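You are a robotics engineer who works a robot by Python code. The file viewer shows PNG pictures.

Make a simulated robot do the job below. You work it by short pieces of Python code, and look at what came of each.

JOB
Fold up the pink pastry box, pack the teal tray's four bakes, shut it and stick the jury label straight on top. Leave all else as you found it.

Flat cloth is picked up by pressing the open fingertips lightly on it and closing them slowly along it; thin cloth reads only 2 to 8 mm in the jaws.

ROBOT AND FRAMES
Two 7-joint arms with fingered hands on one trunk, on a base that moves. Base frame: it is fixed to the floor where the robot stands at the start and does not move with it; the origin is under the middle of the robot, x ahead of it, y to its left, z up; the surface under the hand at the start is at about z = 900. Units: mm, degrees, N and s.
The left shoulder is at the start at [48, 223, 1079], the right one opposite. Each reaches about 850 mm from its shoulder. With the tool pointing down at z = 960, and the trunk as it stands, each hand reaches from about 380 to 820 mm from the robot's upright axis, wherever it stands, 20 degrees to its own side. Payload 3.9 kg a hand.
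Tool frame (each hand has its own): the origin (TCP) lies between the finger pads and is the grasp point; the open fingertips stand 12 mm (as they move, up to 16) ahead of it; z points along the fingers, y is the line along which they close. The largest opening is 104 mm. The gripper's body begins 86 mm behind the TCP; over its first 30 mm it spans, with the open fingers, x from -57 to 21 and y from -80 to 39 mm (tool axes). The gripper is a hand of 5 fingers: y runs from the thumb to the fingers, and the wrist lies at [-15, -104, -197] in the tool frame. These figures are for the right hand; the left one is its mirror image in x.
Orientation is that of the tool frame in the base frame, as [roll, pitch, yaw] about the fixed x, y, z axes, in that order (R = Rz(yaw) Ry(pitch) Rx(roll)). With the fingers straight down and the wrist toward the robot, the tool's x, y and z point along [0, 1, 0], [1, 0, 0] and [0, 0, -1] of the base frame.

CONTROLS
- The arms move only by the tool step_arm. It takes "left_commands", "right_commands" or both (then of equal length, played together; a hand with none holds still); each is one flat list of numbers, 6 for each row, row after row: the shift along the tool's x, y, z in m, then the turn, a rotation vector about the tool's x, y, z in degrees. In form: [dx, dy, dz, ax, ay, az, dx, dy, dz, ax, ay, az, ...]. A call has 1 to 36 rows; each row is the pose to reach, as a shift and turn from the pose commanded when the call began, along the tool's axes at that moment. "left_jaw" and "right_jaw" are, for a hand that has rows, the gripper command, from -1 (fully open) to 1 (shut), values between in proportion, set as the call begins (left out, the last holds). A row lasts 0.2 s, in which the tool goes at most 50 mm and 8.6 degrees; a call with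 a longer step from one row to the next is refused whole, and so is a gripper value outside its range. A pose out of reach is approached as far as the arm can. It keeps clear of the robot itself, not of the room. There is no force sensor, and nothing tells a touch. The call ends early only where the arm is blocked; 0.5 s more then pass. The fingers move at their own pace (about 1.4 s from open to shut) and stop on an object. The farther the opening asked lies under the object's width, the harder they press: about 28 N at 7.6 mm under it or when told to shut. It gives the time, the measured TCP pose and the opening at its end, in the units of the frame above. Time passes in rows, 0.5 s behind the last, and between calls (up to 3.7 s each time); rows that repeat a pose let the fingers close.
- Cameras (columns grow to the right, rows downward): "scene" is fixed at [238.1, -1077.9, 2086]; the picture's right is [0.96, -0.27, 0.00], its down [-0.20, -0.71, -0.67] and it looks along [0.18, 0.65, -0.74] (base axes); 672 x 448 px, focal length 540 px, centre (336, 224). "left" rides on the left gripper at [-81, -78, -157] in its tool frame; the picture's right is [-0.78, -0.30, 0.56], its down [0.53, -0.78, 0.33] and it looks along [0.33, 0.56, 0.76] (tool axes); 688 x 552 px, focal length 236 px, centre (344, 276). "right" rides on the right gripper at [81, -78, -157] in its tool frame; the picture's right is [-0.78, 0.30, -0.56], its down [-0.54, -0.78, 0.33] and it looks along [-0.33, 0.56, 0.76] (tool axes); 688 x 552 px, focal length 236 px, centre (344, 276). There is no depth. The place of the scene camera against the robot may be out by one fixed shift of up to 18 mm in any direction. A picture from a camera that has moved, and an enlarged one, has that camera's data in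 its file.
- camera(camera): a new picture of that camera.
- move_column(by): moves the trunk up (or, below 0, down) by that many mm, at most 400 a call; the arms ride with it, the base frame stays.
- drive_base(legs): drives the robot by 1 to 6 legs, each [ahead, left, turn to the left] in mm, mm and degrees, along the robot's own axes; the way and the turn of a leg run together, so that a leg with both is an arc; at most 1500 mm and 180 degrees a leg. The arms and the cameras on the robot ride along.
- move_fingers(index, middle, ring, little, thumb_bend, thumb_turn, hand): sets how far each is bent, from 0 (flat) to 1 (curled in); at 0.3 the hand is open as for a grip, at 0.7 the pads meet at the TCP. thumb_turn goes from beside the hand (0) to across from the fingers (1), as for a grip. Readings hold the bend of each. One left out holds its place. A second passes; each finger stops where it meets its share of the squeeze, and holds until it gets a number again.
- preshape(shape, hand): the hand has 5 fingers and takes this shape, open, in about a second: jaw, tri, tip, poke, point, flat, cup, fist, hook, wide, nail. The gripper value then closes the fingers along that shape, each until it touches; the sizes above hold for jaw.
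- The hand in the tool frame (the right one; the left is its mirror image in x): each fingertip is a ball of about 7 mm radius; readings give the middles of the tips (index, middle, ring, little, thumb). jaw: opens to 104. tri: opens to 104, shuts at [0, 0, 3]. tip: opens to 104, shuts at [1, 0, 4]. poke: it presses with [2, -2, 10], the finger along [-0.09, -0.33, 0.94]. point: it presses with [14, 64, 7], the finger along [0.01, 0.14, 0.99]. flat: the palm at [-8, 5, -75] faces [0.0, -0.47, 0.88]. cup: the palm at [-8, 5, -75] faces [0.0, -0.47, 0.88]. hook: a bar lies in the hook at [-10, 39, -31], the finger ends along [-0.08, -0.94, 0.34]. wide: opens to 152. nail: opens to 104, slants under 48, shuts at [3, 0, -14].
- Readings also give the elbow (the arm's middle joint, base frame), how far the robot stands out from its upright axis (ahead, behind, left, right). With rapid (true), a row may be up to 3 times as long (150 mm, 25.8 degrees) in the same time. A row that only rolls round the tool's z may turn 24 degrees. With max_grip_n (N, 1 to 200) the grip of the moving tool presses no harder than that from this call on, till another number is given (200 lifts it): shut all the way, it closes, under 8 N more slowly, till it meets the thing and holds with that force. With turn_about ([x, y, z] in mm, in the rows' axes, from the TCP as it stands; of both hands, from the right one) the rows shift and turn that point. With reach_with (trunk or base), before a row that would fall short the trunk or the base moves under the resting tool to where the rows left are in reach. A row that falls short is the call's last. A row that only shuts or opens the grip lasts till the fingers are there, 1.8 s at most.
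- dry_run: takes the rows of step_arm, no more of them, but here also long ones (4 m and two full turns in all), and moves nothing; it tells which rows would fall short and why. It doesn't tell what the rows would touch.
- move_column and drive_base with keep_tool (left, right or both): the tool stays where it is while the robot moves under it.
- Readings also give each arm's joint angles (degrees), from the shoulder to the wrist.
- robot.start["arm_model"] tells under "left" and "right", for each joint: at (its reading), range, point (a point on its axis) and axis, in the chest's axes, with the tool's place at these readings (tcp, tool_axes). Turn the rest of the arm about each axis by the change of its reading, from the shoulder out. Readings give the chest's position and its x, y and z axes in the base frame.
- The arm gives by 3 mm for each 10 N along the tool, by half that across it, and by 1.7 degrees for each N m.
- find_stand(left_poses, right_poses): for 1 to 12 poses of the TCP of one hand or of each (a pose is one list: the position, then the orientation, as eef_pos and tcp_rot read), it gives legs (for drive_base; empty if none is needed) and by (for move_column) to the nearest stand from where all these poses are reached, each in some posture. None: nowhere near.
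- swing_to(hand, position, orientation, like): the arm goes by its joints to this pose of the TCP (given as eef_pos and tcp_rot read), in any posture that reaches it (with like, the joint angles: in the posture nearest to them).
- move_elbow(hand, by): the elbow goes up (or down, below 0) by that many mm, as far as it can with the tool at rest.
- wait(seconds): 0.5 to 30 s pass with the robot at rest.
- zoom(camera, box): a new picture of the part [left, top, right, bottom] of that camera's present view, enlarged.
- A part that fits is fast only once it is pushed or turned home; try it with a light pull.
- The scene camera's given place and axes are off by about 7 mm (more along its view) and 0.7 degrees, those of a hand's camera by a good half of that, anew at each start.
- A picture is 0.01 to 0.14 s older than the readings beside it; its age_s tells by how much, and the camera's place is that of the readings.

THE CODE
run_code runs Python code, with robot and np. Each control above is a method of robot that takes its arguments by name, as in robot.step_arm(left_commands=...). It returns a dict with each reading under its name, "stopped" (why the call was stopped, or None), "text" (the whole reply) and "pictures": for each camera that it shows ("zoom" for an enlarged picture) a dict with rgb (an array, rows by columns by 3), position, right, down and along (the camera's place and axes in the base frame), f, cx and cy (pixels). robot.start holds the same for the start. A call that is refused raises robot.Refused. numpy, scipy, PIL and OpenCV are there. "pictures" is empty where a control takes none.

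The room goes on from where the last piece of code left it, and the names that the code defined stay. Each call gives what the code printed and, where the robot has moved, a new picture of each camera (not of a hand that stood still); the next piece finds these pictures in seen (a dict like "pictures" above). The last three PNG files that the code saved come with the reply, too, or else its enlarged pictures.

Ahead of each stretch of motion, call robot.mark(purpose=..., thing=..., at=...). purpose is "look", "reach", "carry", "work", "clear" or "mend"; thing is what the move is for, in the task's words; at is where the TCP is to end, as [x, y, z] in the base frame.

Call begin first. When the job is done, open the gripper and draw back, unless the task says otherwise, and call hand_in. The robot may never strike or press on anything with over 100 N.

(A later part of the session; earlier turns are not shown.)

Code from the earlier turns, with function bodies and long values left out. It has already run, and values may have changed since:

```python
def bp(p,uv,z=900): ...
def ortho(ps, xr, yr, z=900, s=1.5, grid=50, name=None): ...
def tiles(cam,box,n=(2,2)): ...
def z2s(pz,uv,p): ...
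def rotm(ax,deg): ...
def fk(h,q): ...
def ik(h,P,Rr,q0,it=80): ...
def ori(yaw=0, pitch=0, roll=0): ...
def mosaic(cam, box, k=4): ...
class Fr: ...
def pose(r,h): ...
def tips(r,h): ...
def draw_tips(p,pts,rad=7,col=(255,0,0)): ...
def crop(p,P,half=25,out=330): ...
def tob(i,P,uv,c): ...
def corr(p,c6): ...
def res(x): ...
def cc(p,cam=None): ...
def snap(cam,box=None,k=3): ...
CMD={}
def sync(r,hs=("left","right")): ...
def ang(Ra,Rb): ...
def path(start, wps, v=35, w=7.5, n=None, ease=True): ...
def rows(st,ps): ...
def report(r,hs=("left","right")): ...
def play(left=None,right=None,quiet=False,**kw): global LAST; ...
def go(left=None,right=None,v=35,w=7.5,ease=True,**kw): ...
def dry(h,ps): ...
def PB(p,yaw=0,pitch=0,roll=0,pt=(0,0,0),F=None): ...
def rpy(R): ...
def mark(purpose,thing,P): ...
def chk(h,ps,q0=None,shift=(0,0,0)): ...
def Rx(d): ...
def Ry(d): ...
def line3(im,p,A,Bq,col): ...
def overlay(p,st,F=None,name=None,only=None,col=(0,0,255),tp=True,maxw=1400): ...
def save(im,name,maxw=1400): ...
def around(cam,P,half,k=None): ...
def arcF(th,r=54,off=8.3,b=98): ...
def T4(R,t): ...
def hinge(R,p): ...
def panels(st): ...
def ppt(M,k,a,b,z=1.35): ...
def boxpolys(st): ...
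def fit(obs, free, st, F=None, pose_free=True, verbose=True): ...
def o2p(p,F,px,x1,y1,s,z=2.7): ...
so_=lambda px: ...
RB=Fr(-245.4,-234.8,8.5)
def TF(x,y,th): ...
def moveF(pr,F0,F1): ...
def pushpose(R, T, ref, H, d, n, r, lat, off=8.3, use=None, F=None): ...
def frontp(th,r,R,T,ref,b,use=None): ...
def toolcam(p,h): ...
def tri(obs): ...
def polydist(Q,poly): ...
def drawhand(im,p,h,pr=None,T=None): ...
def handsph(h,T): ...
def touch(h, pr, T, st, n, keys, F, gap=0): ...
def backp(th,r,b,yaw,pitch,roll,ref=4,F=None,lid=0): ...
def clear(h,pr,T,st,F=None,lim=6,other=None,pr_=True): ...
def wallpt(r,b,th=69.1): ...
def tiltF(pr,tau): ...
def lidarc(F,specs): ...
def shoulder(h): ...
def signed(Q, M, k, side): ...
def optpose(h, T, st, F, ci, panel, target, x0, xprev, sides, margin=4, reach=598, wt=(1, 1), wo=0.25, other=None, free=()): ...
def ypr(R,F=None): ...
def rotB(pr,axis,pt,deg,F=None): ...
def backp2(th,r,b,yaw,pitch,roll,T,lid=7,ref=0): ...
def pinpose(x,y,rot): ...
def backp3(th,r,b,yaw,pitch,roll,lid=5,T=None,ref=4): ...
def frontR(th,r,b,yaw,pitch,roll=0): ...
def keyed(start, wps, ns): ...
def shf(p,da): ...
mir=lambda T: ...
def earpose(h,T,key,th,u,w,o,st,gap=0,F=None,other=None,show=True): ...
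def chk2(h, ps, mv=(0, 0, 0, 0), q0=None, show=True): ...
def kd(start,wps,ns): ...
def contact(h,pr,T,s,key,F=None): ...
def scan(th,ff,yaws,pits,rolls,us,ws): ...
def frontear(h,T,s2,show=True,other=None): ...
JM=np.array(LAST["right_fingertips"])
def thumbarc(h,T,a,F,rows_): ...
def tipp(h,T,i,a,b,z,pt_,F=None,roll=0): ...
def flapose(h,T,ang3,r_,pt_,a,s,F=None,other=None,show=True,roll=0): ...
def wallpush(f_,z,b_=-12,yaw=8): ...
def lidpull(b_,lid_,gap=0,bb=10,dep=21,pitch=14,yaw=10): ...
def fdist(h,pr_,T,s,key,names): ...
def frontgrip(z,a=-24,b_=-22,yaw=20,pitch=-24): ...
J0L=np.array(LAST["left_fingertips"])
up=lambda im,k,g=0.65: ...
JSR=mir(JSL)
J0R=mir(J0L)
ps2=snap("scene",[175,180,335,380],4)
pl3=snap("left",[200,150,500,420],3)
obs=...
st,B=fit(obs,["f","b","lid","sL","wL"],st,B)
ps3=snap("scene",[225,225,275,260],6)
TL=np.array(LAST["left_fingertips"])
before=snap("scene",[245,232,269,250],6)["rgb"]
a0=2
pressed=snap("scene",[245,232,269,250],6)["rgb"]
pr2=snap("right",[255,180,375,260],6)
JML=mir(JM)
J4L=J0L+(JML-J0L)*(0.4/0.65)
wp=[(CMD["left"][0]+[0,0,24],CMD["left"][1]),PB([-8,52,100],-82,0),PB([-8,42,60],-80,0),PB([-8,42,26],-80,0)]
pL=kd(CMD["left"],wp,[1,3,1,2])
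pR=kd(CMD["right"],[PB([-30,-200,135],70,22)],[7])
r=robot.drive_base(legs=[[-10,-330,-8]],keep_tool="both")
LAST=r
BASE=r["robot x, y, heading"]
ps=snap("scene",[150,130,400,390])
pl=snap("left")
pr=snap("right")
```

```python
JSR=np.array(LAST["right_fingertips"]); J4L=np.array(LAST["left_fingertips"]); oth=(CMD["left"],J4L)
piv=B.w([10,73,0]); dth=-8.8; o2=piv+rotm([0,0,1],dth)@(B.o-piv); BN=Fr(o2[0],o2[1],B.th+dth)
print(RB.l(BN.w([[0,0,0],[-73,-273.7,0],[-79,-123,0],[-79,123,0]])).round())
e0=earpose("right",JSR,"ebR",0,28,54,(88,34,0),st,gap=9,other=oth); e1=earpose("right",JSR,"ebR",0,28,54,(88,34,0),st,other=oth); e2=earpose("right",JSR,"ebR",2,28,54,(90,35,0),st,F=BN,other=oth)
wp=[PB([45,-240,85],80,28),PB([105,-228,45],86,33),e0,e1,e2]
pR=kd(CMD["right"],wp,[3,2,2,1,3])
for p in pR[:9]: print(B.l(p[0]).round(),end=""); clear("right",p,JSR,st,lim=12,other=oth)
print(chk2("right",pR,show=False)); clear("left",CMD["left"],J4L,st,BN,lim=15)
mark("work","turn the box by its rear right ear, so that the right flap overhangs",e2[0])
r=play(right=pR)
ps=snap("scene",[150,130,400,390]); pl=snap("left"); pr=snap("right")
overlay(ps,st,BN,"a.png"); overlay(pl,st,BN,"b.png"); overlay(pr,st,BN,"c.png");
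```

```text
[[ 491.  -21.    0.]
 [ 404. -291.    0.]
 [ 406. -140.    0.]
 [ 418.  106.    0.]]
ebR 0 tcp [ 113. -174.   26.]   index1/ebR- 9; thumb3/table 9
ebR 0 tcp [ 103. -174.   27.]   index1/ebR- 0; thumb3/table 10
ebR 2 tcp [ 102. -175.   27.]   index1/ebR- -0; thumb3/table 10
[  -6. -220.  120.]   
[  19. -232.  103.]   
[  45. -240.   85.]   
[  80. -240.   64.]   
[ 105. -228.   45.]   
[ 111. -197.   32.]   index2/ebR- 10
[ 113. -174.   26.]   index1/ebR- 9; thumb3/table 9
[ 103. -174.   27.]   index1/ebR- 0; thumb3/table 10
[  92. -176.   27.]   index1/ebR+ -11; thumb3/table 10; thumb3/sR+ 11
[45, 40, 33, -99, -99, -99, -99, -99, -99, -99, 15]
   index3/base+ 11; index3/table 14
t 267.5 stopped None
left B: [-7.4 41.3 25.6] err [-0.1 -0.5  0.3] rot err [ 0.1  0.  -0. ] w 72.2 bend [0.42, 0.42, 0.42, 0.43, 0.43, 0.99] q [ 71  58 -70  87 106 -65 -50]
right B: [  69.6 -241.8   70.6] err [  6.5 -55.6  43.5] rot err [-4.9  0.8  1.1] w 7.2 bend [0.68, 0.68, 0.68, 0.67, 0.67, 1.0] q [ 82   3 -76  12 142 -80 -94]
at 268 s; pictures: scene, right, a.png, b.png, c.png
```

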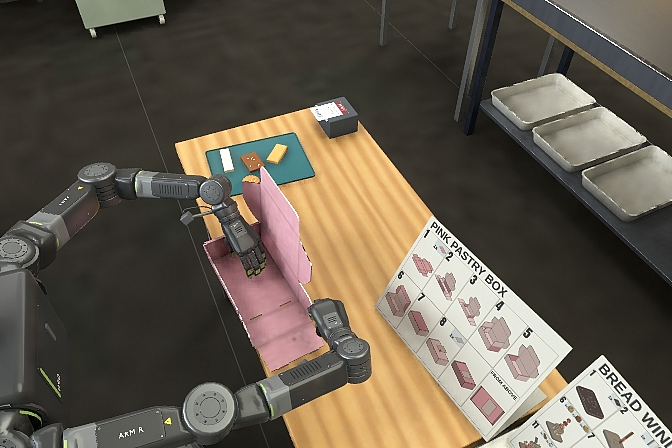

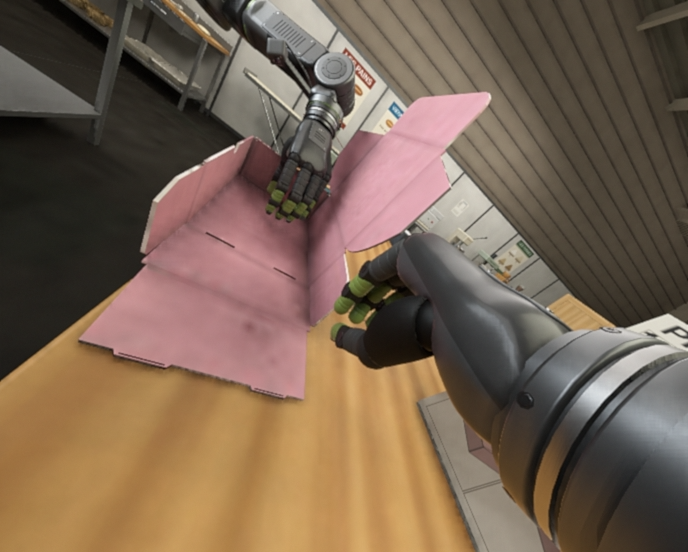

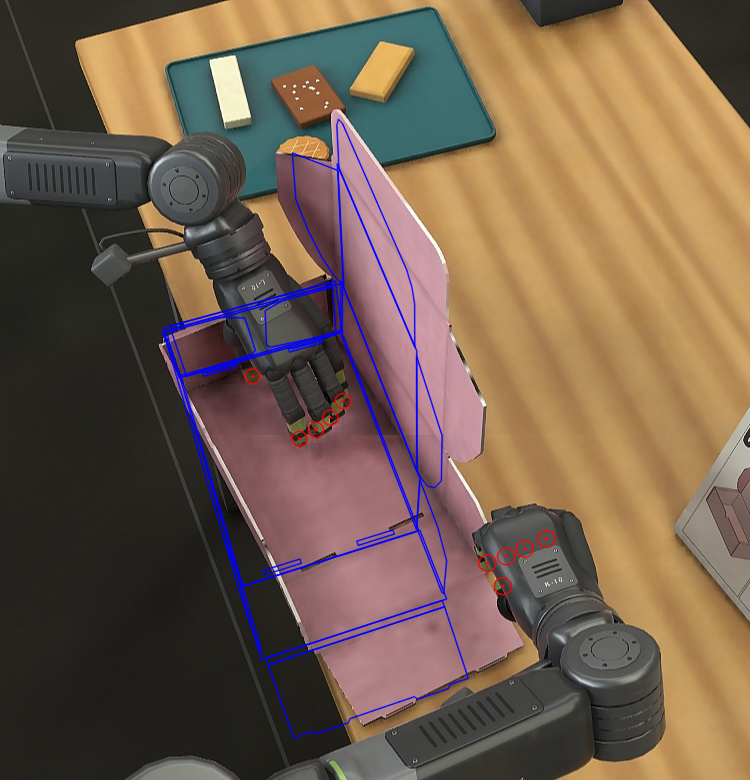

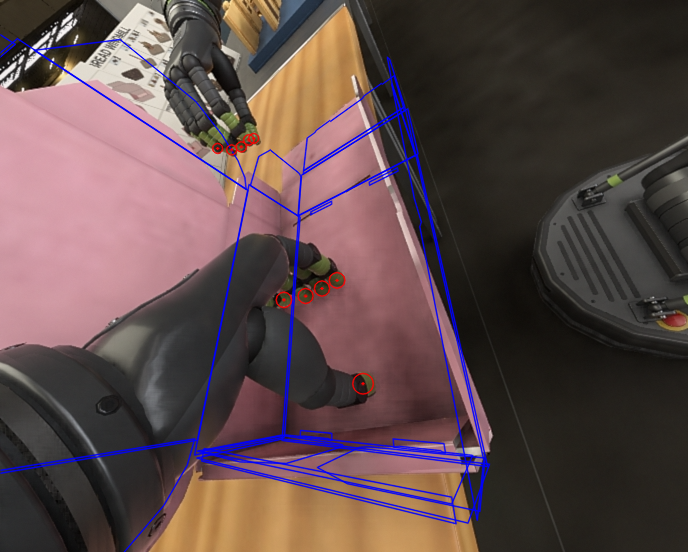

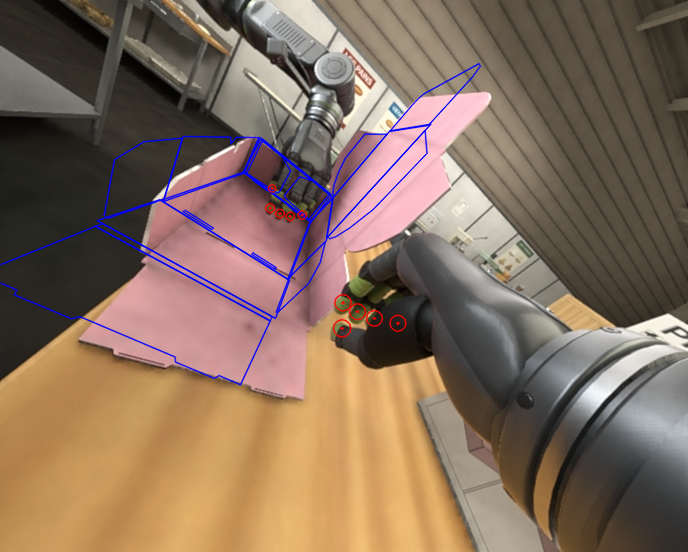

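```python
sync(LAST)
_play=play
def play(left=None,right=None,**kw):
    r=_play(left=left,right=right,**kw)
    for h,p in (("left",left),("right",right)):
        if p and np.linalg.norm(pose(r,h)[0]-CMD[h][0])>20: print("SHORT",h,[l for l in r["text"].split("\n") if "short" in l or "reach" in l]); CMD[h]=pose(r,h)
    return r
e0=earpose("right",JSR,"ebR",0,30,54,(84,30,0),st,gap=9,other=oth); e1=earpose("right",JSR,"ebR",0,30,54,(84,30,0),st,other=oth); e2=earpose("right",JSR,"ebR",2,30,54,(88,33,0),st,F=BN,other=oth)
pre=PB([100,-215,45],82,29)
Rk=[pre,e0,e1,e2,PB([54,-171,30],88,40,F=BN),PB([35,-136,33],72,42,F=BN),PB([42,-93,35],53,42,F=BN),PB([0,-165,105],62,22,F=BN),PB([-112,-158,20],40,43,6,F=BN),PB([-76,-163,20],50,38,6,F=BN),PB([-30,-134,37],74,29,4,F=BN),PB([-38,-94,46],80,27,8,F=BN),
 PB([-59,-270,22],90,45,F=BN),PB([-59,-198,109],90,43,F=BN),PB([-59,-102,139],90,27,F=BN),PB([-12,-287,89],90,46,F=BN),PB([-11,-268,47],90,48,F=BN),PB([-11,-114,106],90,26,F=BN),PB([-14,-120,30],90,0,F=BN)]
print(B.l(shoulder("right")).round())
for mv in [(30,0,0,0),(45,0,0,0),(60,0,0,0),(80,0,0,0),(0,0,10,0),(20,0,10,0),(45,-50,0,0),(60,-60,0,0)]:
    print(mv,chk2("right",Rk,mv,q0=[70,25,-55,70,100,-55,-55],show=False),chk2("left",[PB([0,45,4],-78,0,F=BN)],mv,show=False))
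```

```text
ebR 0 tcp [ 112. -174.   28.]   index1/ebR- 9
ebR 0 tcp [ 103. -174.   29.]   index1/ebR- 0
ebR 2 tcp [ 102. -175.   29.]   index1/ebR- 0
[-561. -361.  283.]
(30, 0, 0, 0) [5, -99, -99, -99, -99, -99, -99, -99, -99, -99, -99, -99, -99, -99, -99, -99, -99, -99, -99] [44]
(45, 0, 0, 0) [26, -99, 13, 31, 35, 39, 36, 35, 13, 19, 41, 42, 43, 38, 41, 39, 39, 39, 34] [45]
(60, 0, 0, 0) [29, 20, 23, 33, 36, 40, 36, 31, 11, 17, 37, 43, 43, 35, 39, 40, 40, 40, 35] [46]
(80, 0, 0, 0) [33, 25, 27, 36, 38, 42, 36, 27, 9, 14, 33, 40, 39, 31, 35, 41, 41, 41, 37] [43]
(0, 0, 10, 0) [24, -99, -99, -99, -99, -99, -99, -99, -99, -99, -99, -99, -99, -99, -99, -99, -99, -99, -99] [38]
(20, 0, 10, 0) [37, 22, 31, 40, 42, 44, 40, 31, 10, 16, 37, 44, 43, 35, 39, 39, 39, 48, 45] [39]
(45, -50, 0, 0) [19, -99, -99, -99, -99, -99, -99, -99, -99, -99, -99, -99, -99, -99, -99, -99, -99, -99, -99] [42]
(60, -60, 0, 0) [22, -99, 13, 27, 31, 36, 30, 37, 18, 22, 43, 35, 43, 37, 34, 45, 41, 32, 26] [42]
at 268 s; pictures: none, as the robot has not moved
```

```python
mark("reach","the rear right ear",e0[0])
r=robot.drive_base(legs=[[35,0,8]],keep_tool="both"); LAST=r; sync(r); BASE=r["robot x, y, heading"]; print(BASE)
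pR=kd(CMD["right"],[pre,e0,e1,e2],[2,2,1,3]); ok=chk2("right",pR,show=False); print(ok)
for p in pR[:5]: print(B.l(p[0]).round(),end=""); clear("right",p,JSR,st,lim=12,other=oth)
assert min(ok)>5
mark("work","turn the box by its rear right ear, so that the right flap overhangs",e2[0])
r=play(right=pR)
ps=snap("scene",[150,130,400,390]); pl=snap("left"); pr=snap("right")
overlay(ps,st,BN,"a.png"); overlay(pl,st,BN,"b.png"); overlay(pr,st,BN,"c.png");
```

```text
[-202.3, -444.4, 13.3]
[38, 37, 32, 28, 31, 34, 37, 40]
[  88. -230.   57.]   
[ 100. -215.   45.]   index2/ebR- 4
[ 107. -190.   34.]   index2/ebR- 7
[ 112. -174.   28.]   index1/ebR- 9; thumb3/table 12
[ 103. -174.   29.]   index1/ebR- 0
t 272.5 stopped None
left B: [-7.5 43.8 25.2] err [-0.   0.3  0. ] rot err [0. 0. 0.] w 72.2 bend [0.42, 0.42, 0.42, 0.43, 0.43, 0.99] q [ 71  50 -70  88 104 -67 -48]
right B: [  63.1 -187.2   26.7] err [ 0.2 -1.  -2.4] rot err [ 0.1  0.1 -0.1] w 7.2 bend [0.68, 0.68, 0.68, 0.67, 0.67, 1.0] q [ 68  30 -73  64 138 -50 -79]
at 273 s; pictures: scene, right, a.png, b.png, c.png
```

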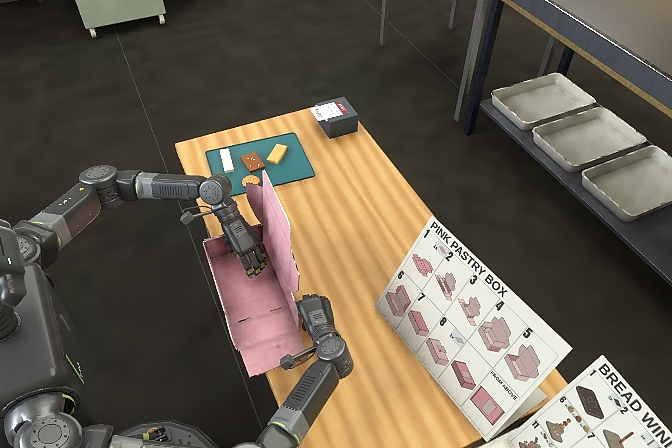

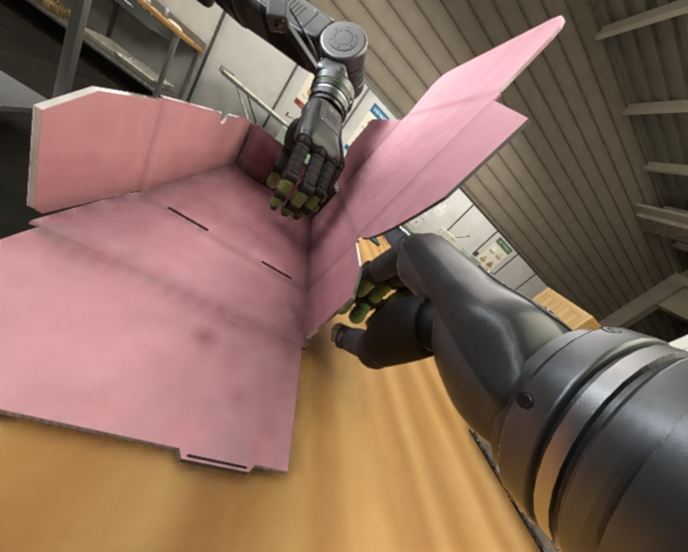

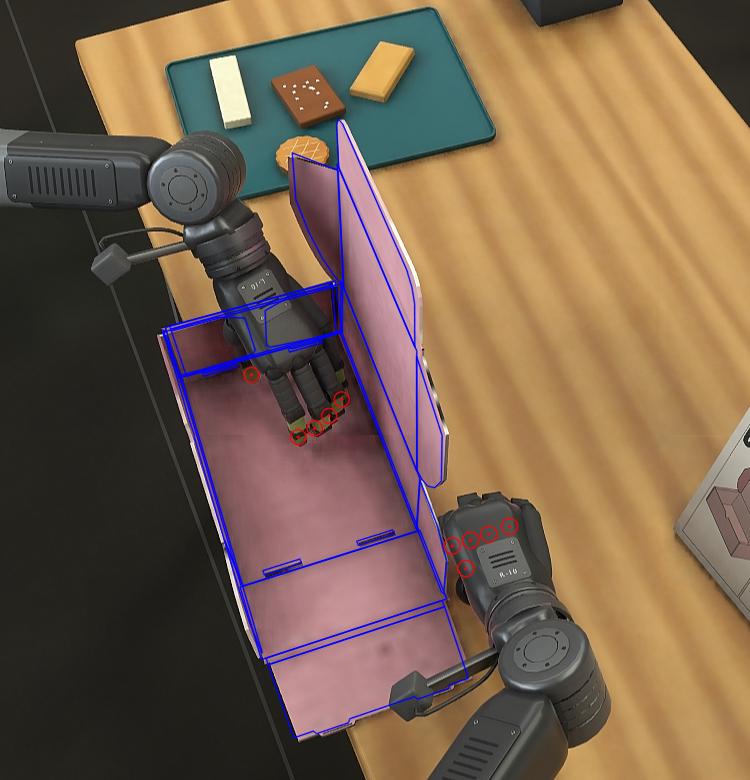

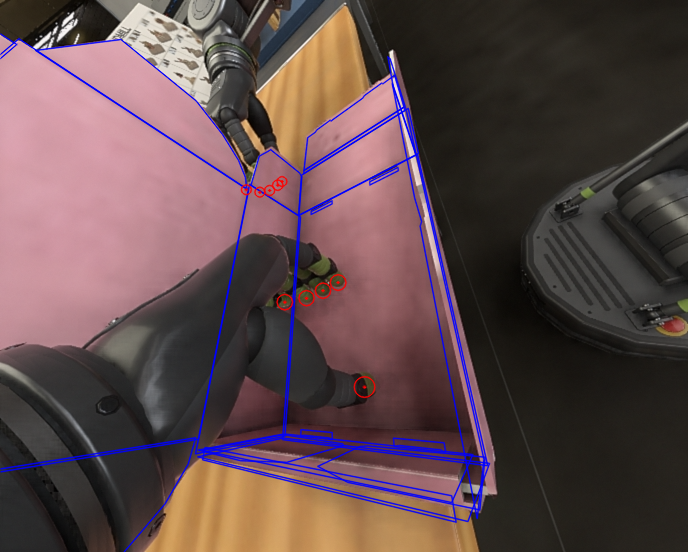

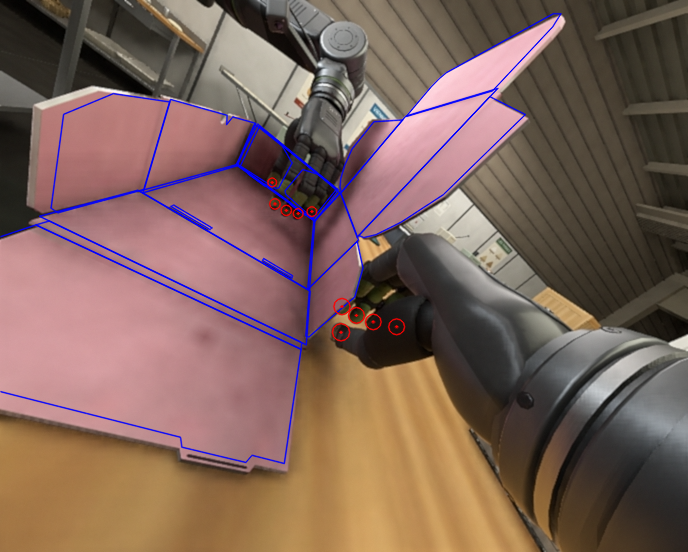

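```python
pl3=snap("left",[330,400,520,520],5); save(up(pl3["rgb"],1.2,0.8),"b.png")
obs=[(ps,(282,571),"base",-41.7,-116.7),(ps,(376,540),"base",41.7,-116.7),(ps,(299,740),"iR",-73,-273.7),(ps,(159,335),"f",-151.7,120.6,0),(ps,(229,570),"f",-151.7,-120.6,0),(ps,(422,349),"lid",305.7,-112,0),(ps,(292,156),"wL",277.4,176,0),
(pl,(384,176),"base",-41.7,-116.7),(pl,(321,207),"base",41.7,-116.7),(pl,(494,492),"f",-151.7,120.6,0),(pl,(201,457),"sL",80,197,0),(pr,(188,219),"base",-41.7,-116.7),(pr,(276,270),"base",41.7,-116.7),(pr,(289,471),"iR",73,-273.7),(pr,(36,107),"efR",-134,-194.6,0),(pr,(158,96),"f",-151.7,-120.6,0),(pr,(527,119),"wR",277.4,-176,0),(pr,(359,238),"b",151.7,-120.6,0)]
st,B=fit(obs,["f","b","lid","efR"],st,BN); print(RB.l(B.w([[0,0,0],[-73,-273.7,0],[-79,-123,0],[-79,123,0]])).round())
overlay(pl3,st,B,"c.png",tp=False);
```

```text
pose [ 240.9 -188.2] 6.93 {'f': 85.4, 'b': 86.7, 'lid': -2.6, 'efR': -2.7} res [  1.6   1.4   0.7   1.2   0.9   3.   -2.4   2.   -4.6 -19.2   0.7   2.9  -2.3  -0.6  -0.9  -3.9   0.6  -2.2   1.3   0.7   1.3  -1.8   0.6   0.4   1.3   0.3   0.4   1.3
   0.1  -0.1   2.   -0.3   3.2   0.8  -1.5   1.8]
[[ 488.  -26.    0.]
 [ 407. -297.    0.]
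 [ 406. -147.    0.]
 [ 412.   99.    0.]]
at 273 s; pictures: b.png, c.png
```

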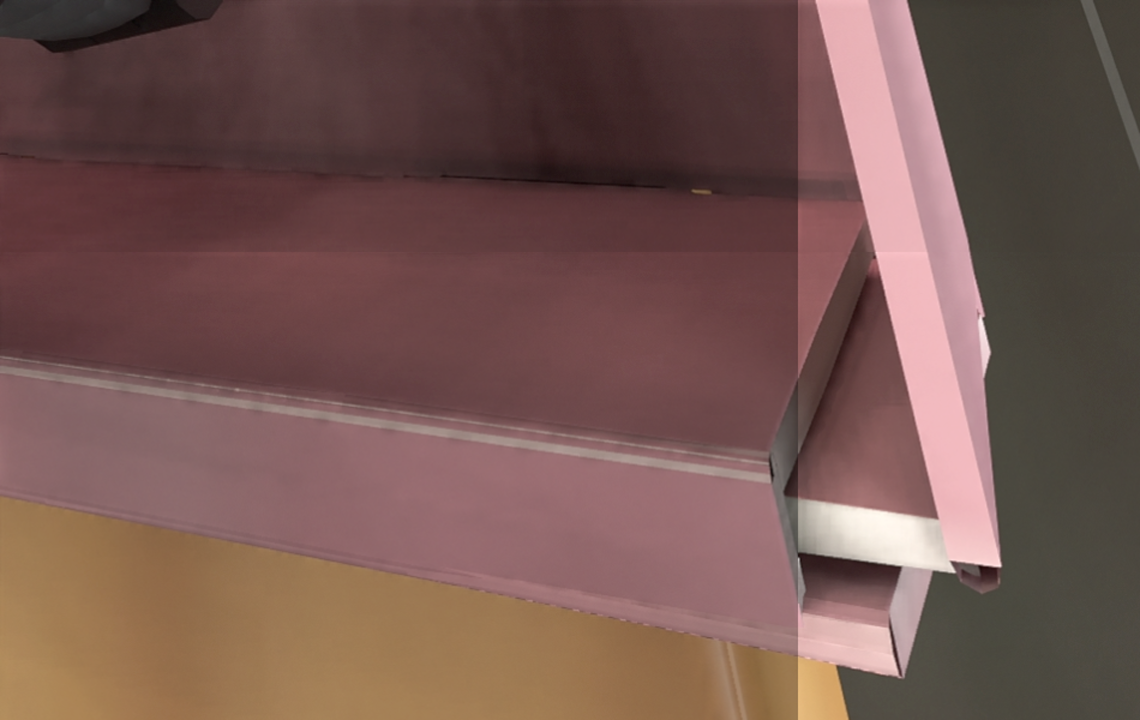

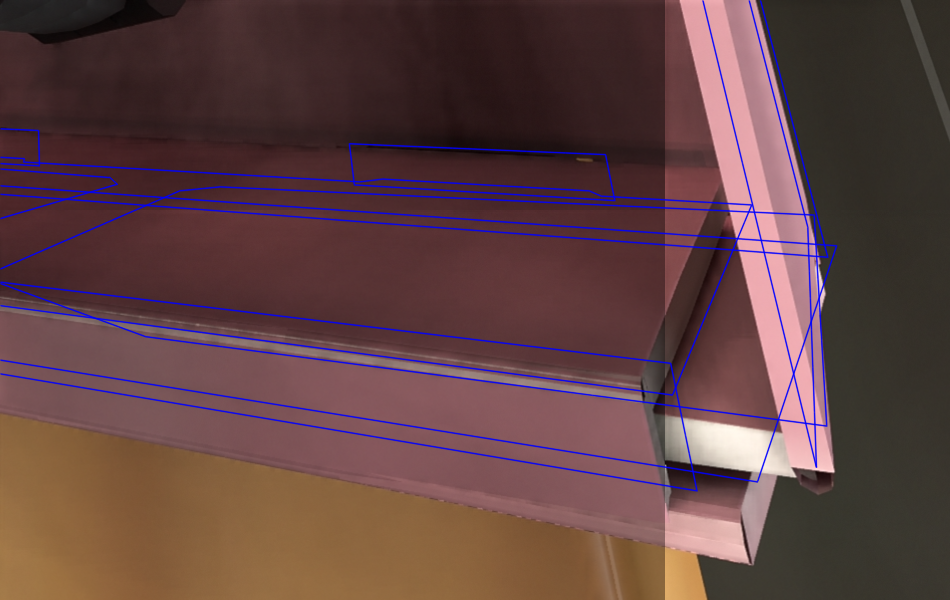

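```python
obs=[o for o in obs if tuple(o[1])!=(229,570)]
st,B=fit(obs,["f","b","lid"],dict(st,efR=0),B)
holdL=PB([0,44,4],-80,0); oth=(holdL,J4L); clear("left",holdL,J4L,st,lim=14)
E1=[]
for th,bb,u,w,o in [(14,89,28,55,(88,35,0)),(32,90,27,56,(87,37,0)),(52,90,26,56,(84,39,-2)),(72,89,25,56,(78,41,-3)),(92,87,25,55,(70,42,-3)),(112,85.5,26,55,(61,42,-3)),(126,85,26,55,(56,42,-2)),(139,85,26,55,(52,42,0))]:
    s=dict(st,b=bb); p=earpose("right",JSR,"ebR",th,u,w,o,s,other=oth); E1.append(p); print("      ",contact("right",p,JSR,dict(s,ebR=th),"ebR"))
print(chk2("right",E1,show=False))
s1=dict(st,b=85.5,ebR=70); E2=[]
for th,ff,u,w,o in [(-10,85.5,22,37,(38,40,6)),(6,87,21,36,(38,40,6)),(20,89,20,36,(42,40,6)),(36,90,20,37,(50,37,6)),(58,90,21,40,(62,33,5)),(76,89,24,50,(70,30,4)),(95,87,28,54,(74,29,4)),(115,85.5,31,55,(78,28,6)),(139,85,33,55,(80,27,8))]:
    s=dict(s1,f=ff); p=earpose("right",JSR,"efR",th,u,w,o,s,other=oth); E2.append(p); print("      ",contact("right",p,JSR,dict(s,efR=th),"efR"))
chk2("right",E2)
```

```text
pose [ 241.8 -186.8] 6.38 {'f': 84.1, 'b': 86.4, 'lid': -2.0} res [ 1.   0.1  0.3  0.6 -1.3  1.8 -2.4  0.5 -0.2  2.8 -0.4 -1.5 -0.6 -2.7  0.7 -1.5  1.5  3.3 -0.  -1.3  1.3 -0.2  1.3 -0.2 -1.   0.3  3.8  0.9  1.2 -1.3  2.4 -0.1 -1.5
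  1.7]
   thumb3/base+ -10; index3/table -7; thumb2/iL- 12
ebR 14 tcp [  85. -178.   29.]   index1/ebR- 0
       ('index1', 69, 49)
ebR 32 tcp [  67. -179.   28.]   index2/ebR- -0; thumb3/sR+ 8
       ('index2', 45, 49)
ebR 52 tcp [  48. -172.   27.]   index2/ebR- -0; thumb3/sR+ 7; thumb3/table 10
       ('index2', 44, 53)
ebR 72 tcp [  33. -159.   27.]   index2/ebR- -0; thumb3/sR+ 7; thumb3/table 9
       ('index2', 43, 57)
ebR 92 tcp [  25. -140.   29.]   index2/ebR- 0; thumb3/sR+ 9
       ('index2', 43, 60)
ebR 112 tcp [  23. -118.   32.]   index2/ebR- -0
       ('index2', 44, 62)
ebR 126 tcp [  25. -104.   32.]   middle2/ebR- 0
       ('middle2', 46, 47)
ebR 139 tcp [ 28. -94.  32.]   ring2/ebR- 0
       ('ring2', 51, 32)
[42, 42, 43, 44, 44, 39, 38, 38]
efR -10 tcp [-133. -149.   19.]   little2/efR- -0
       ('little2', 46, 68)
efR 6 tcp [-112. -160.   21.]   little2/efR- 0
       ('little2', 46, 76)
efR 20 tcp [ -96. -165.   21.]   ring2/efR- 0
       ('ring2', 39, 59)
efR 36 tcp [ -80. -167.   21.]   ring2/efR- 0; thumb3/sR+ 2
       ('ring2', 38, 62)
efR 58 tcp [ -58. -163.   22.]   ring2/efR- 0; thumb3/sR+ 3
       ('ring2', 39, 68)
efR 76 tcp [ -37. -155.   26.]   index2/efR- 0; thumb3/sR+ 7; ring1/ebR- 9; thumb3/table 10
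       ('index2', 40, 47)
efR 95 tcp [ -25. -140.   32.]   little2/ebR- -6; index2/efR- 0
       ('index2', 44, 55)
efR 115 tcp [ -22. -118.   37.]   index2/efR- -0; little1/ebR+ 7
       ('index2', 47, 61)
efR 139 tcp [-31. -91.  39.]   index2/efR- 0
       ('index2', 49, 66)
 ok 7 [ 42  38 -89 137 149  65 -98] elbow [-232. -593.   78.] wrist [-281. -295.  101.]
 ok 8 [ 48  41 -91 136 151  63 -94] elbow [-219. -606.  103.] wrist [-261. -306.  103.]
 ok 10 [ 59  45 -99 134 152  56 -85] elbow [-198. -618.  147.] wrist [-234. -321.  103.]
 ok 10 [  79   46 -115  130  154   44  -73] elbow [-169. -620.  222.] wrist [-191. -338.  114.]
 ok 20 [  96   42 -127  121  144   26  -54] elbow [-150. -602.  290.] wrist [-128. -346.  129.]
 ok 21 [  99   39 -126  112  126   11  -35] elbow [-143. -590.  303.] wrist [ -79. -341.  143.]
 ok 37 [ 65  42 -80 107  83 -23 -11] elbow [-174. -603.  171.] wrist [ -54. -326.  153.]
 ok 43 [ 54  33 -62 101  85 -39 -21] elbow [-181. -566.  117.] wrist [ -33. -304.  160.]
 ok 45 [ 51  27 -56  99  82 -46 -20] elbow [-180. -532.   95.] wrist [ -31. -277.  164.]
at 273 s; pictures: none, as the robot has not moved
```

```python
E1=E1[:5]+[earpose("right",JSR,"ebR",th,u,w,o,dict(st,b=bb),other=oth) for th,bb,u,w,o in [(112,85.5,26,54,(59,42,-3)),(126,85,26,54,(51,42,-2)),(139,85,26,54,(44,42,0))]]
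pL=kd(CMD["left"],[PB([-1,44,16],-80,0),holdL],[1,2])
pR=[CMD["right"]]*3+kd(CMD["right"],E1+[E1[-1]],[1,2,2,2,2,2,1,2,2]); ok=chk2("right",pR,show=False); print(ok); assert min(ok)>5
mark("work","fold the rear right ear in",E1[-1][0])
r=play(left=pL,right=pR)
ps=snap("scene",[150,130,400,390]); pl=snap("left"); pr=snap("right")
s=dict(st,ebR=139,b=85)
overlay(ps,s,B,"a.png"); overlay(pl,s,B,"b.png"); overlay(pr,s,B,"c.png");
```

```text
ebR 112 tcp [  24. -119.   32.]   index2/ebR- -0
ebR 126 tcp [  27. -104.   32.]   index2/ebR- 0
ebR 139 tcp [ 31. -92.  32.]   middle2/ebR- 0; wrist/efR+ 5
[41, 40, 40, 41, 42, 42, 43, 43, 44, 44, 45, 44, 41, 38, 36, 37, 36, 36, 36]
t 277.6 stopped None
left B: [ 2.1 42.8 13.8] err [ 2.1 -1.2  9.8] rot err [-0.2 -0.5  0. ] w 71.1 bend [0.43, 0.43, 0.42, 0.43, 0.42, 0.99] q [ 70  47 -70  83 106 -71 -58]
right B: [ 31.  -92.8  32.1] err [-0.2 -0.4  0.5] rot err [-0.1  0.1  0. ] w 6.7 bend [0.68, 0.67, 0.68, 0.67, 0.67, 1.0] q [  81   28 -109  108  158   46  -73]
at 278 s; pictures: scene, right, left, a.png, b.png, c.png
```

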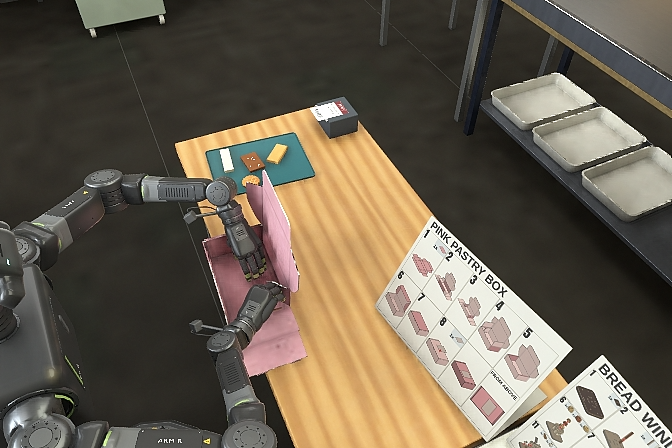

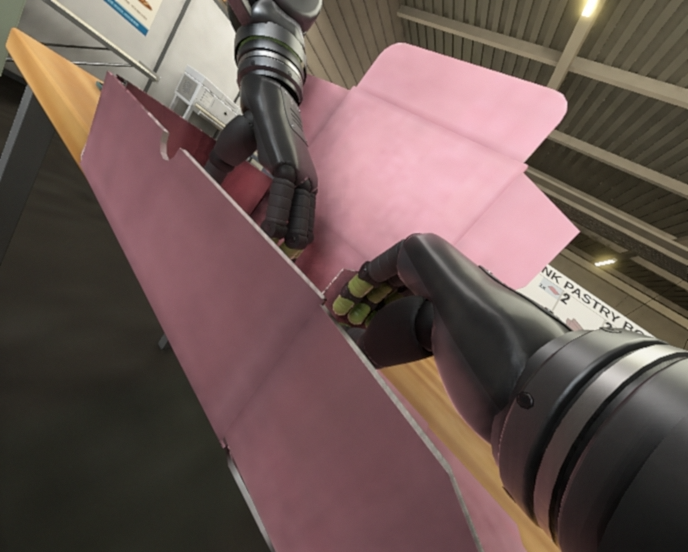

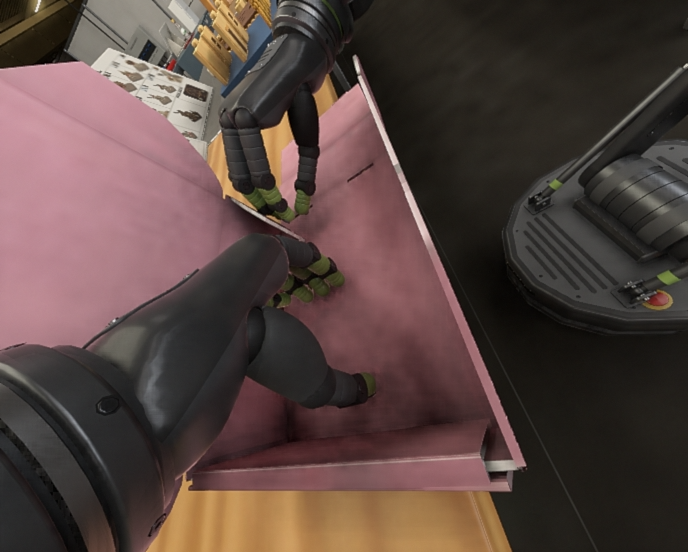

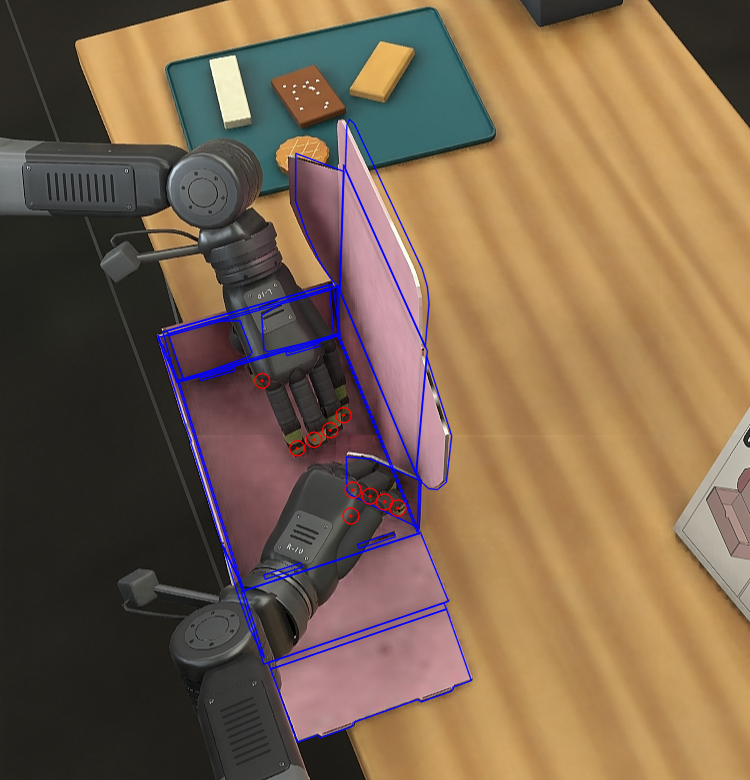

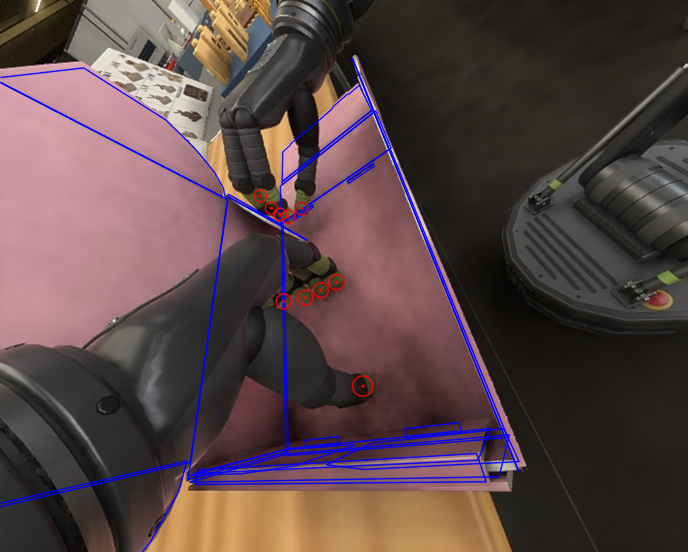

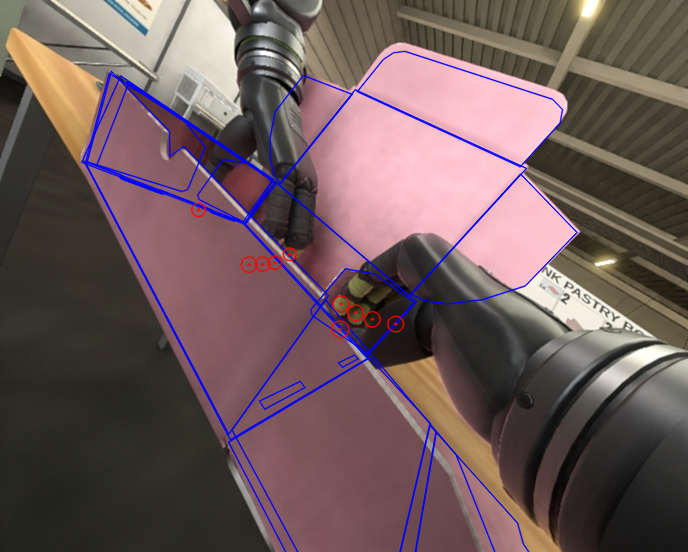

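```python
s1=dict(st,b=85.5,ebR=70,f=84.5); E2=[]
for th,ff,u,w,o in [(-10,84.5,24,37,(42,38,6)),(6,87,23,35,(42,38,6)),(20,89,23,36,(45,39,6)),(36,90,23,37,(52,37,6)),(58,90,24,39,(62,33,5)),(76,89,26,48,(70,30,4)),(95,87,29,51,(74,29,4)),(115,85.5,31,53,(78,28,6)),(139,85,33,52,(80,27,8))]:
    s=dict(s1,f=ff); p=earpose("right",JSR,"efR",th,u,w,o,s,other=oth); E2.append(p); print("      ",contact("right",p,JSR,dict(s,efR=th),"efR"))
T1=[PB([22,-120,55],54,38),PB([-5,-152,98],58,30),PB([-95,-160,104],52,28,3),PB([-146,-152,68],44,35,6),E2[0]]
pR=kd(CMD["right"],T1+E2[1:]+[E2[-1]],[2,2,3,2,2, 1,1,1,2,2,2,2,3,2])
for p in pR[:11]: print(B.l(p[0]).round(),end=""); clear("right",p,JSR,s1,lim=10,other=oth)
print(chk2("right",pR,show=False)); rr=robot.dry_run(right_commands=rows(CMD["right"],pR)); print(rr["text"][:500])
```

```text
efR -10 tcp [-137. -148.   20.]   little2/efR- 0
       ('little2', 47, 64)
efR 6 tcp [-116. -159.   22.]   little2/efR- 0
       ('little2', 47, 72)
efR 20 tcp [ -97. -165.   24.]   ring2/efR- -0
       ('ring2', 41, 58)
efR 36 tcp [ -81. -167.   24.]   ring2/efR- -0; thumb3/sR+ 6
       ('ring2', 41, 62)
efR 58 tcp [ -59. -162.   25.]   ring2/efR- -0; thumb3/sR+ 6
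       ('ring2', 42, 67)
efR 76 tcp [ -39. -155.   28.]   index2/efR- 0; thumb3/sR+ 9
       ('index2', 42, 45)
efR 95 tcp [ -28. -140.   33.]   little2/ebR- -7; index2/efR- 0
       ('index2', 45, 52)
efR 115 tcp [ -24. -119.   37.]   index2/efR- 0; little1/ebR+ 7
       ('index2', 47, 59)
efR 139 tcp [-33. -94.  38.]   index2/efR- 0
       ('index2', 49, 63)
[  28. -106.   41.]   little3/ebR- -4
[  22. -120.   55.]   ring3/ebR+ -4
[  11. -138.   79.]   thumb3/ebR+ 2
[  -5. -152.   98.]   
[ -30. -158.  101.]   
[ -63. -161.  103.]   
[ -95. -160.  104.]   
[-127. -156.   91.]   
[-146. -152.   68.]   
[-143. -149.   39.]   
[-137. -148.   20.]   
[7, 11, 11, 6, 3, 2, -99, -99, -99, 3, 6, 8, 10, 11, 14, 19, 18, 20, 23, 27, 40, 43, 44, 44, 45, 45, 45]
right hand would fall short: row 8, 9 (row 8: joint 3, 5 at its end (1 is at the shoulder); short by 23.0 mm and 4.0 degrees; another posture of the arm reaches the last pose; with reach_with the robot looks for a place from which the rows are in reach)
right fingertips at the last pose, as now bent (base frame): [[214.0, -274.0, 939.0], [231.0, -275.0, 937.0], [247.0, -277.0, 939.0], [264.0, -281.0, 948.0], [218.0, -293.0, 930.0]]
at 278 s; pictures: scene
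```

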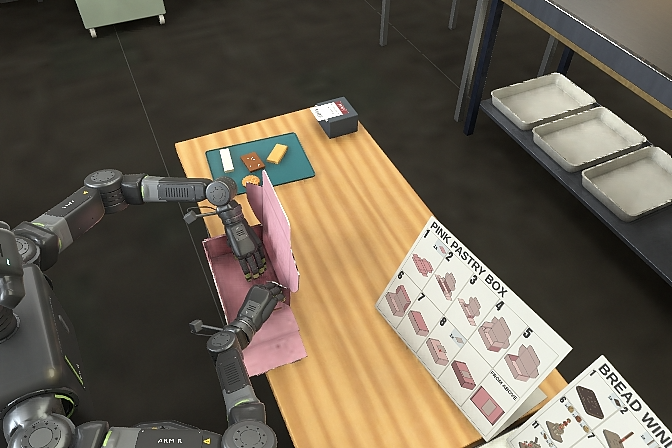

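```python
def dr(h,ps_):
    t=robot.dry_run(**{h+"_commands":rows(CMD[h],ps_)})["text"]; return t.split("\n")[0][:170]
V={"flat":[PB([22,-120,55],54,40),PB([-5,-152,102],58,42),PB([-90,-162,104],54,44,3),PB([-142,-155,66],46,42,6),E2[0]],
"steep":[PB([24,-122,55],62,36),PB([0,-152,98],76,20),PB([-90,-165,100],68,14,3),PB([-142,-158,66],54,24,6),E2[0]]}
for k,T1 in V.items():
    pR=kd(CMD["right"],T1+E2[1:]+[E2[-1]],[2,2,3,2,2, 1,1,1,2,2,2,2,3,2]); print(k,len(pR),dr("right",pR)); print(chk2("right",pR,show=False))
    for p in pR[:14]:
        c=clear("right",p,JSR,s1,lim=8,other=oth,pr_=False)
        if c: print("    ",B.l(p[0]).round(),c)
```

```text
flat 27 every row is in reach
[9, 14, 16, 18, 15, 12, 7, 2, 1, 4, 6, 8, 10, 11, 14, 19, 18, 20, 23, 27, 40, 43, 44, 44, 45, 45, 45]
     [  28. -106.   41.] [(-4.2, 'little3', 'ebR-')]
     [  22. -120.   55.] [(-4.0, 'ring3', 'ebR+')]
     [  11. -138.   82.] [(3.0, 'thumb3', 'ebR+')]
     [-116. -159.   22.] [(-9.0, 'little2', 'efR+')]
     [ -97. -165.   24.] [(-8.6, 'middle1', 'efR+')]
     [ -81. -167.   24.] [(-6.2, 'index1', 'efR+'), (5.5, 'thumb3', 'sR+')]
steep 31 every row is in reach
[8, 15, 22, 17, 39, 40, 34, 25, 19, 12, 6, 3, 3, 5, 6, 8, 10, 15, 19, 23, 27, 32, 34, 37, 40, 43, 44, 44, 45, 45, 45]
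     [  30. -102.   37.] [(-7.4, 'little3', 'ebR-')]
     [  27. -112.   45.] [(-2.2, 'little3', 'ebR-')]
     [  24. -122.   55.] [(-6.5, 'thumb2', 'ebR+')]
     [  19. -133.   70.] [(-7.1, 'thumb3', 'ebR+')]
at 278 s; pictures: scene
```

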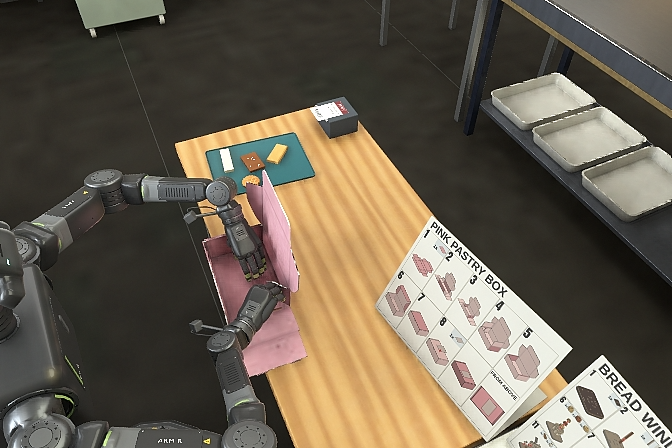

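```python
pR=kd(CMD["right"],V["flat"]+E2[1:5],[2,2,3,2,2, 1,1,2,2])
mark("work","fold the front right ear in",E2[-1][0])
r=play(right=pR)
ps=snap("scene",[150,130,400,390]); pl=snap("left"); pr=snap("right")
s=dict(s1,f=90,efR=58)
overlay(ps,s,B,"a.png"); overlay(pl,s,B,"b.png");
```

```text
t 281.4 stopped None
left B: [ 2.  42.6 13.8] err [ 2.  -1.4  9.8] rot err [-0.2 -0.4  0. ] w 71.0 bend [0.43, 0.43, 0.42, 0.43, 0.42, 0.99] q [ 70  47 -70  83 106 -71 -58]
right B: [ -58.2 -163.1   22.1] err [ 0.9 -1.  -3.2] rot err [-0.  -0.2 -0.1] w 6.3 bend [0.68, 0.67, 0.67, 0.67, 0.67, 1.0] q [  91   44 -122  121  150   24  -63]
at 281 s; pictures: scene, right, a.png, b.png
```

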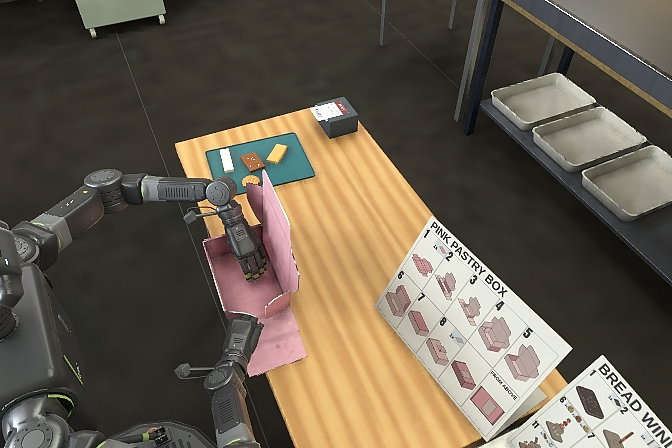

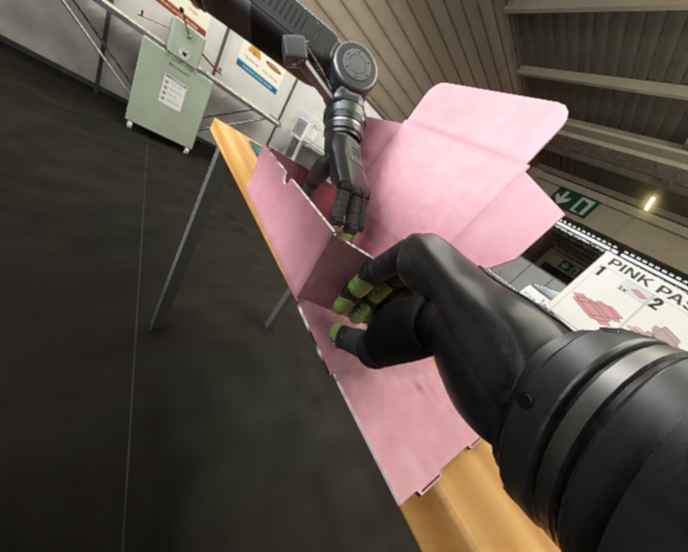

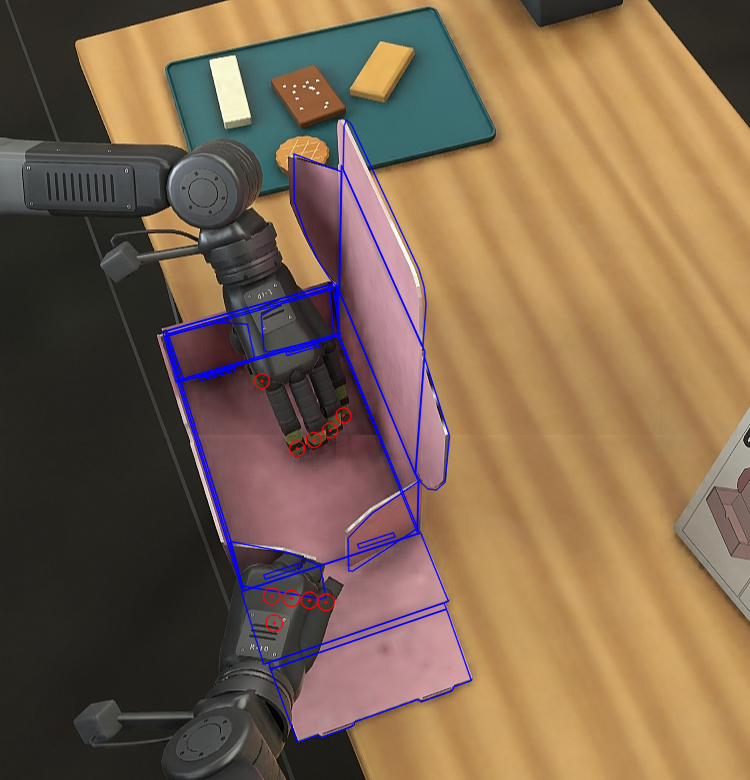

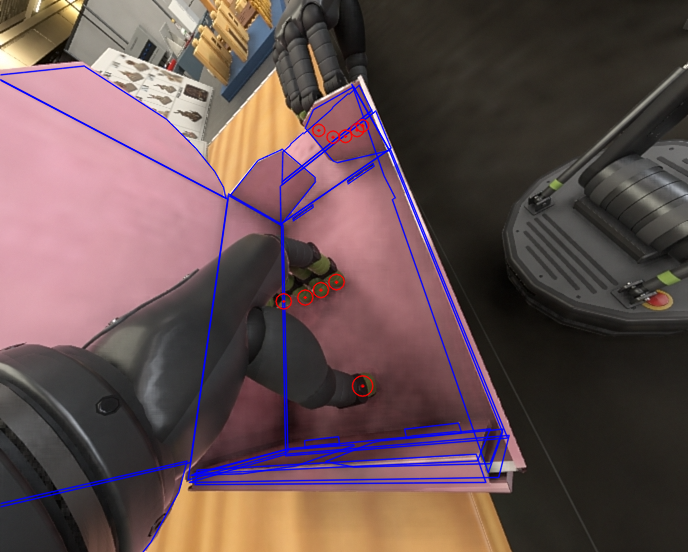

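```python
s=dict(s1,f=84.5)
E3=[earpose("right",JSR,"efR",th,u,w,o,s,other=oth,show=False) for th,u,w,o in [(76,27,48,(70,30,4)),(95,30,50,(74,29,4)),(115,32,52,(78,28,6)),(139,34,52,(80,27,8))]]
pR=kd(CMD["right"],E3+[E3[-1]],[2,2,2,3,2]); print(dr("right",pR))
r=play(right=pR)
pl=snap("left"); overlay(pl,dict(s,efR=139),B,"b.png")
s3=dict(s,efR=70)
A=[tipp("right",J0R,4,-59,292,-4,45),tipp("right",J0R,4,-59,272,-17,45)]+thumbarc("right",J0R,-59,B,[(-7,139,45),(5,137,45),(20,133,45),(40,128,43),(60,124,38),(78,121,30),(87,120,27)])
wp=[PB([-32,-130,58],80,29,6),PB([-44,-178,88],83,33,4),PB([-55,-250,75],88,42,1),tipp("right",J0R,4,-59,303,22,45)]
pR=kd(CMD["right"],wp+A[:2],[2,2,3,2,2,2])
for p in pR: print(B.l(p[0]).round(),end=""); clear("right",p,J0R,s3,lim=12,other=oth)
print(dr("right",pR+kd(A[1],A[2:],[2,2,2,2,2,2,1])))
for p,sR_ in zip(A[4:],[23,40,58,75,84]): clear("right",p,J0R,dict(s3,sR=sR_,pR=.1*sR_,iR=.1*sR_,efR=max(70,sR_+4),ebR=max(70,sR_+4)),lim=14,other=oth)
```

```text
every row is in reach
t 284.1 stopped None
left B: [ 2.6 42.9 13.7] err [ 2.6 -1.1  9.7] rot err [-0.2 -0.5  0.1] w 71.2 bend [0.43, 0.43, 0.42, 0.43, 0.42, 0.99] q [ 70  47 -70  83 106 -71 -58]
right B: [-34.5 -96.   39.5] err [-0.5 -2.4 -0.3] rot err [0.4 0.  0.3] w 5.5 bend [0.66, 0.68, 0.68, 0.68, 0.67, 1.0] q [  90   32 -110  100  137  -10  -46]
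[ -31. -110.   48.]   thumb3/efR- -7
[ -32. -130.   58.]   thumb3/efR- 11
[ -38. -153.   76.]   
[ -44. -178.   88.]   
[ -48. -203.   86.]   
[ -52. -229.   81.]   
[ -55. -250.   75.]   
[ -58. -270.   63.]   
[ -59. -281.   48.]   
[ -59. -277.   34.]   
[ -59. -270.   22.]   thumb3/iR- 7
[ -59. -261.   14.]   thumb3/iR- 5
[ -59. -250.    9.]   thumb3/iR- 6
every row is in reach
   thumb3/iR- 2
   thumb3/iR- -3
   thumb3/iR- -5
   thumb3/iR- -5
   thumb3/iR- -3
at 284 s; pictures: scene, right, b.png
```

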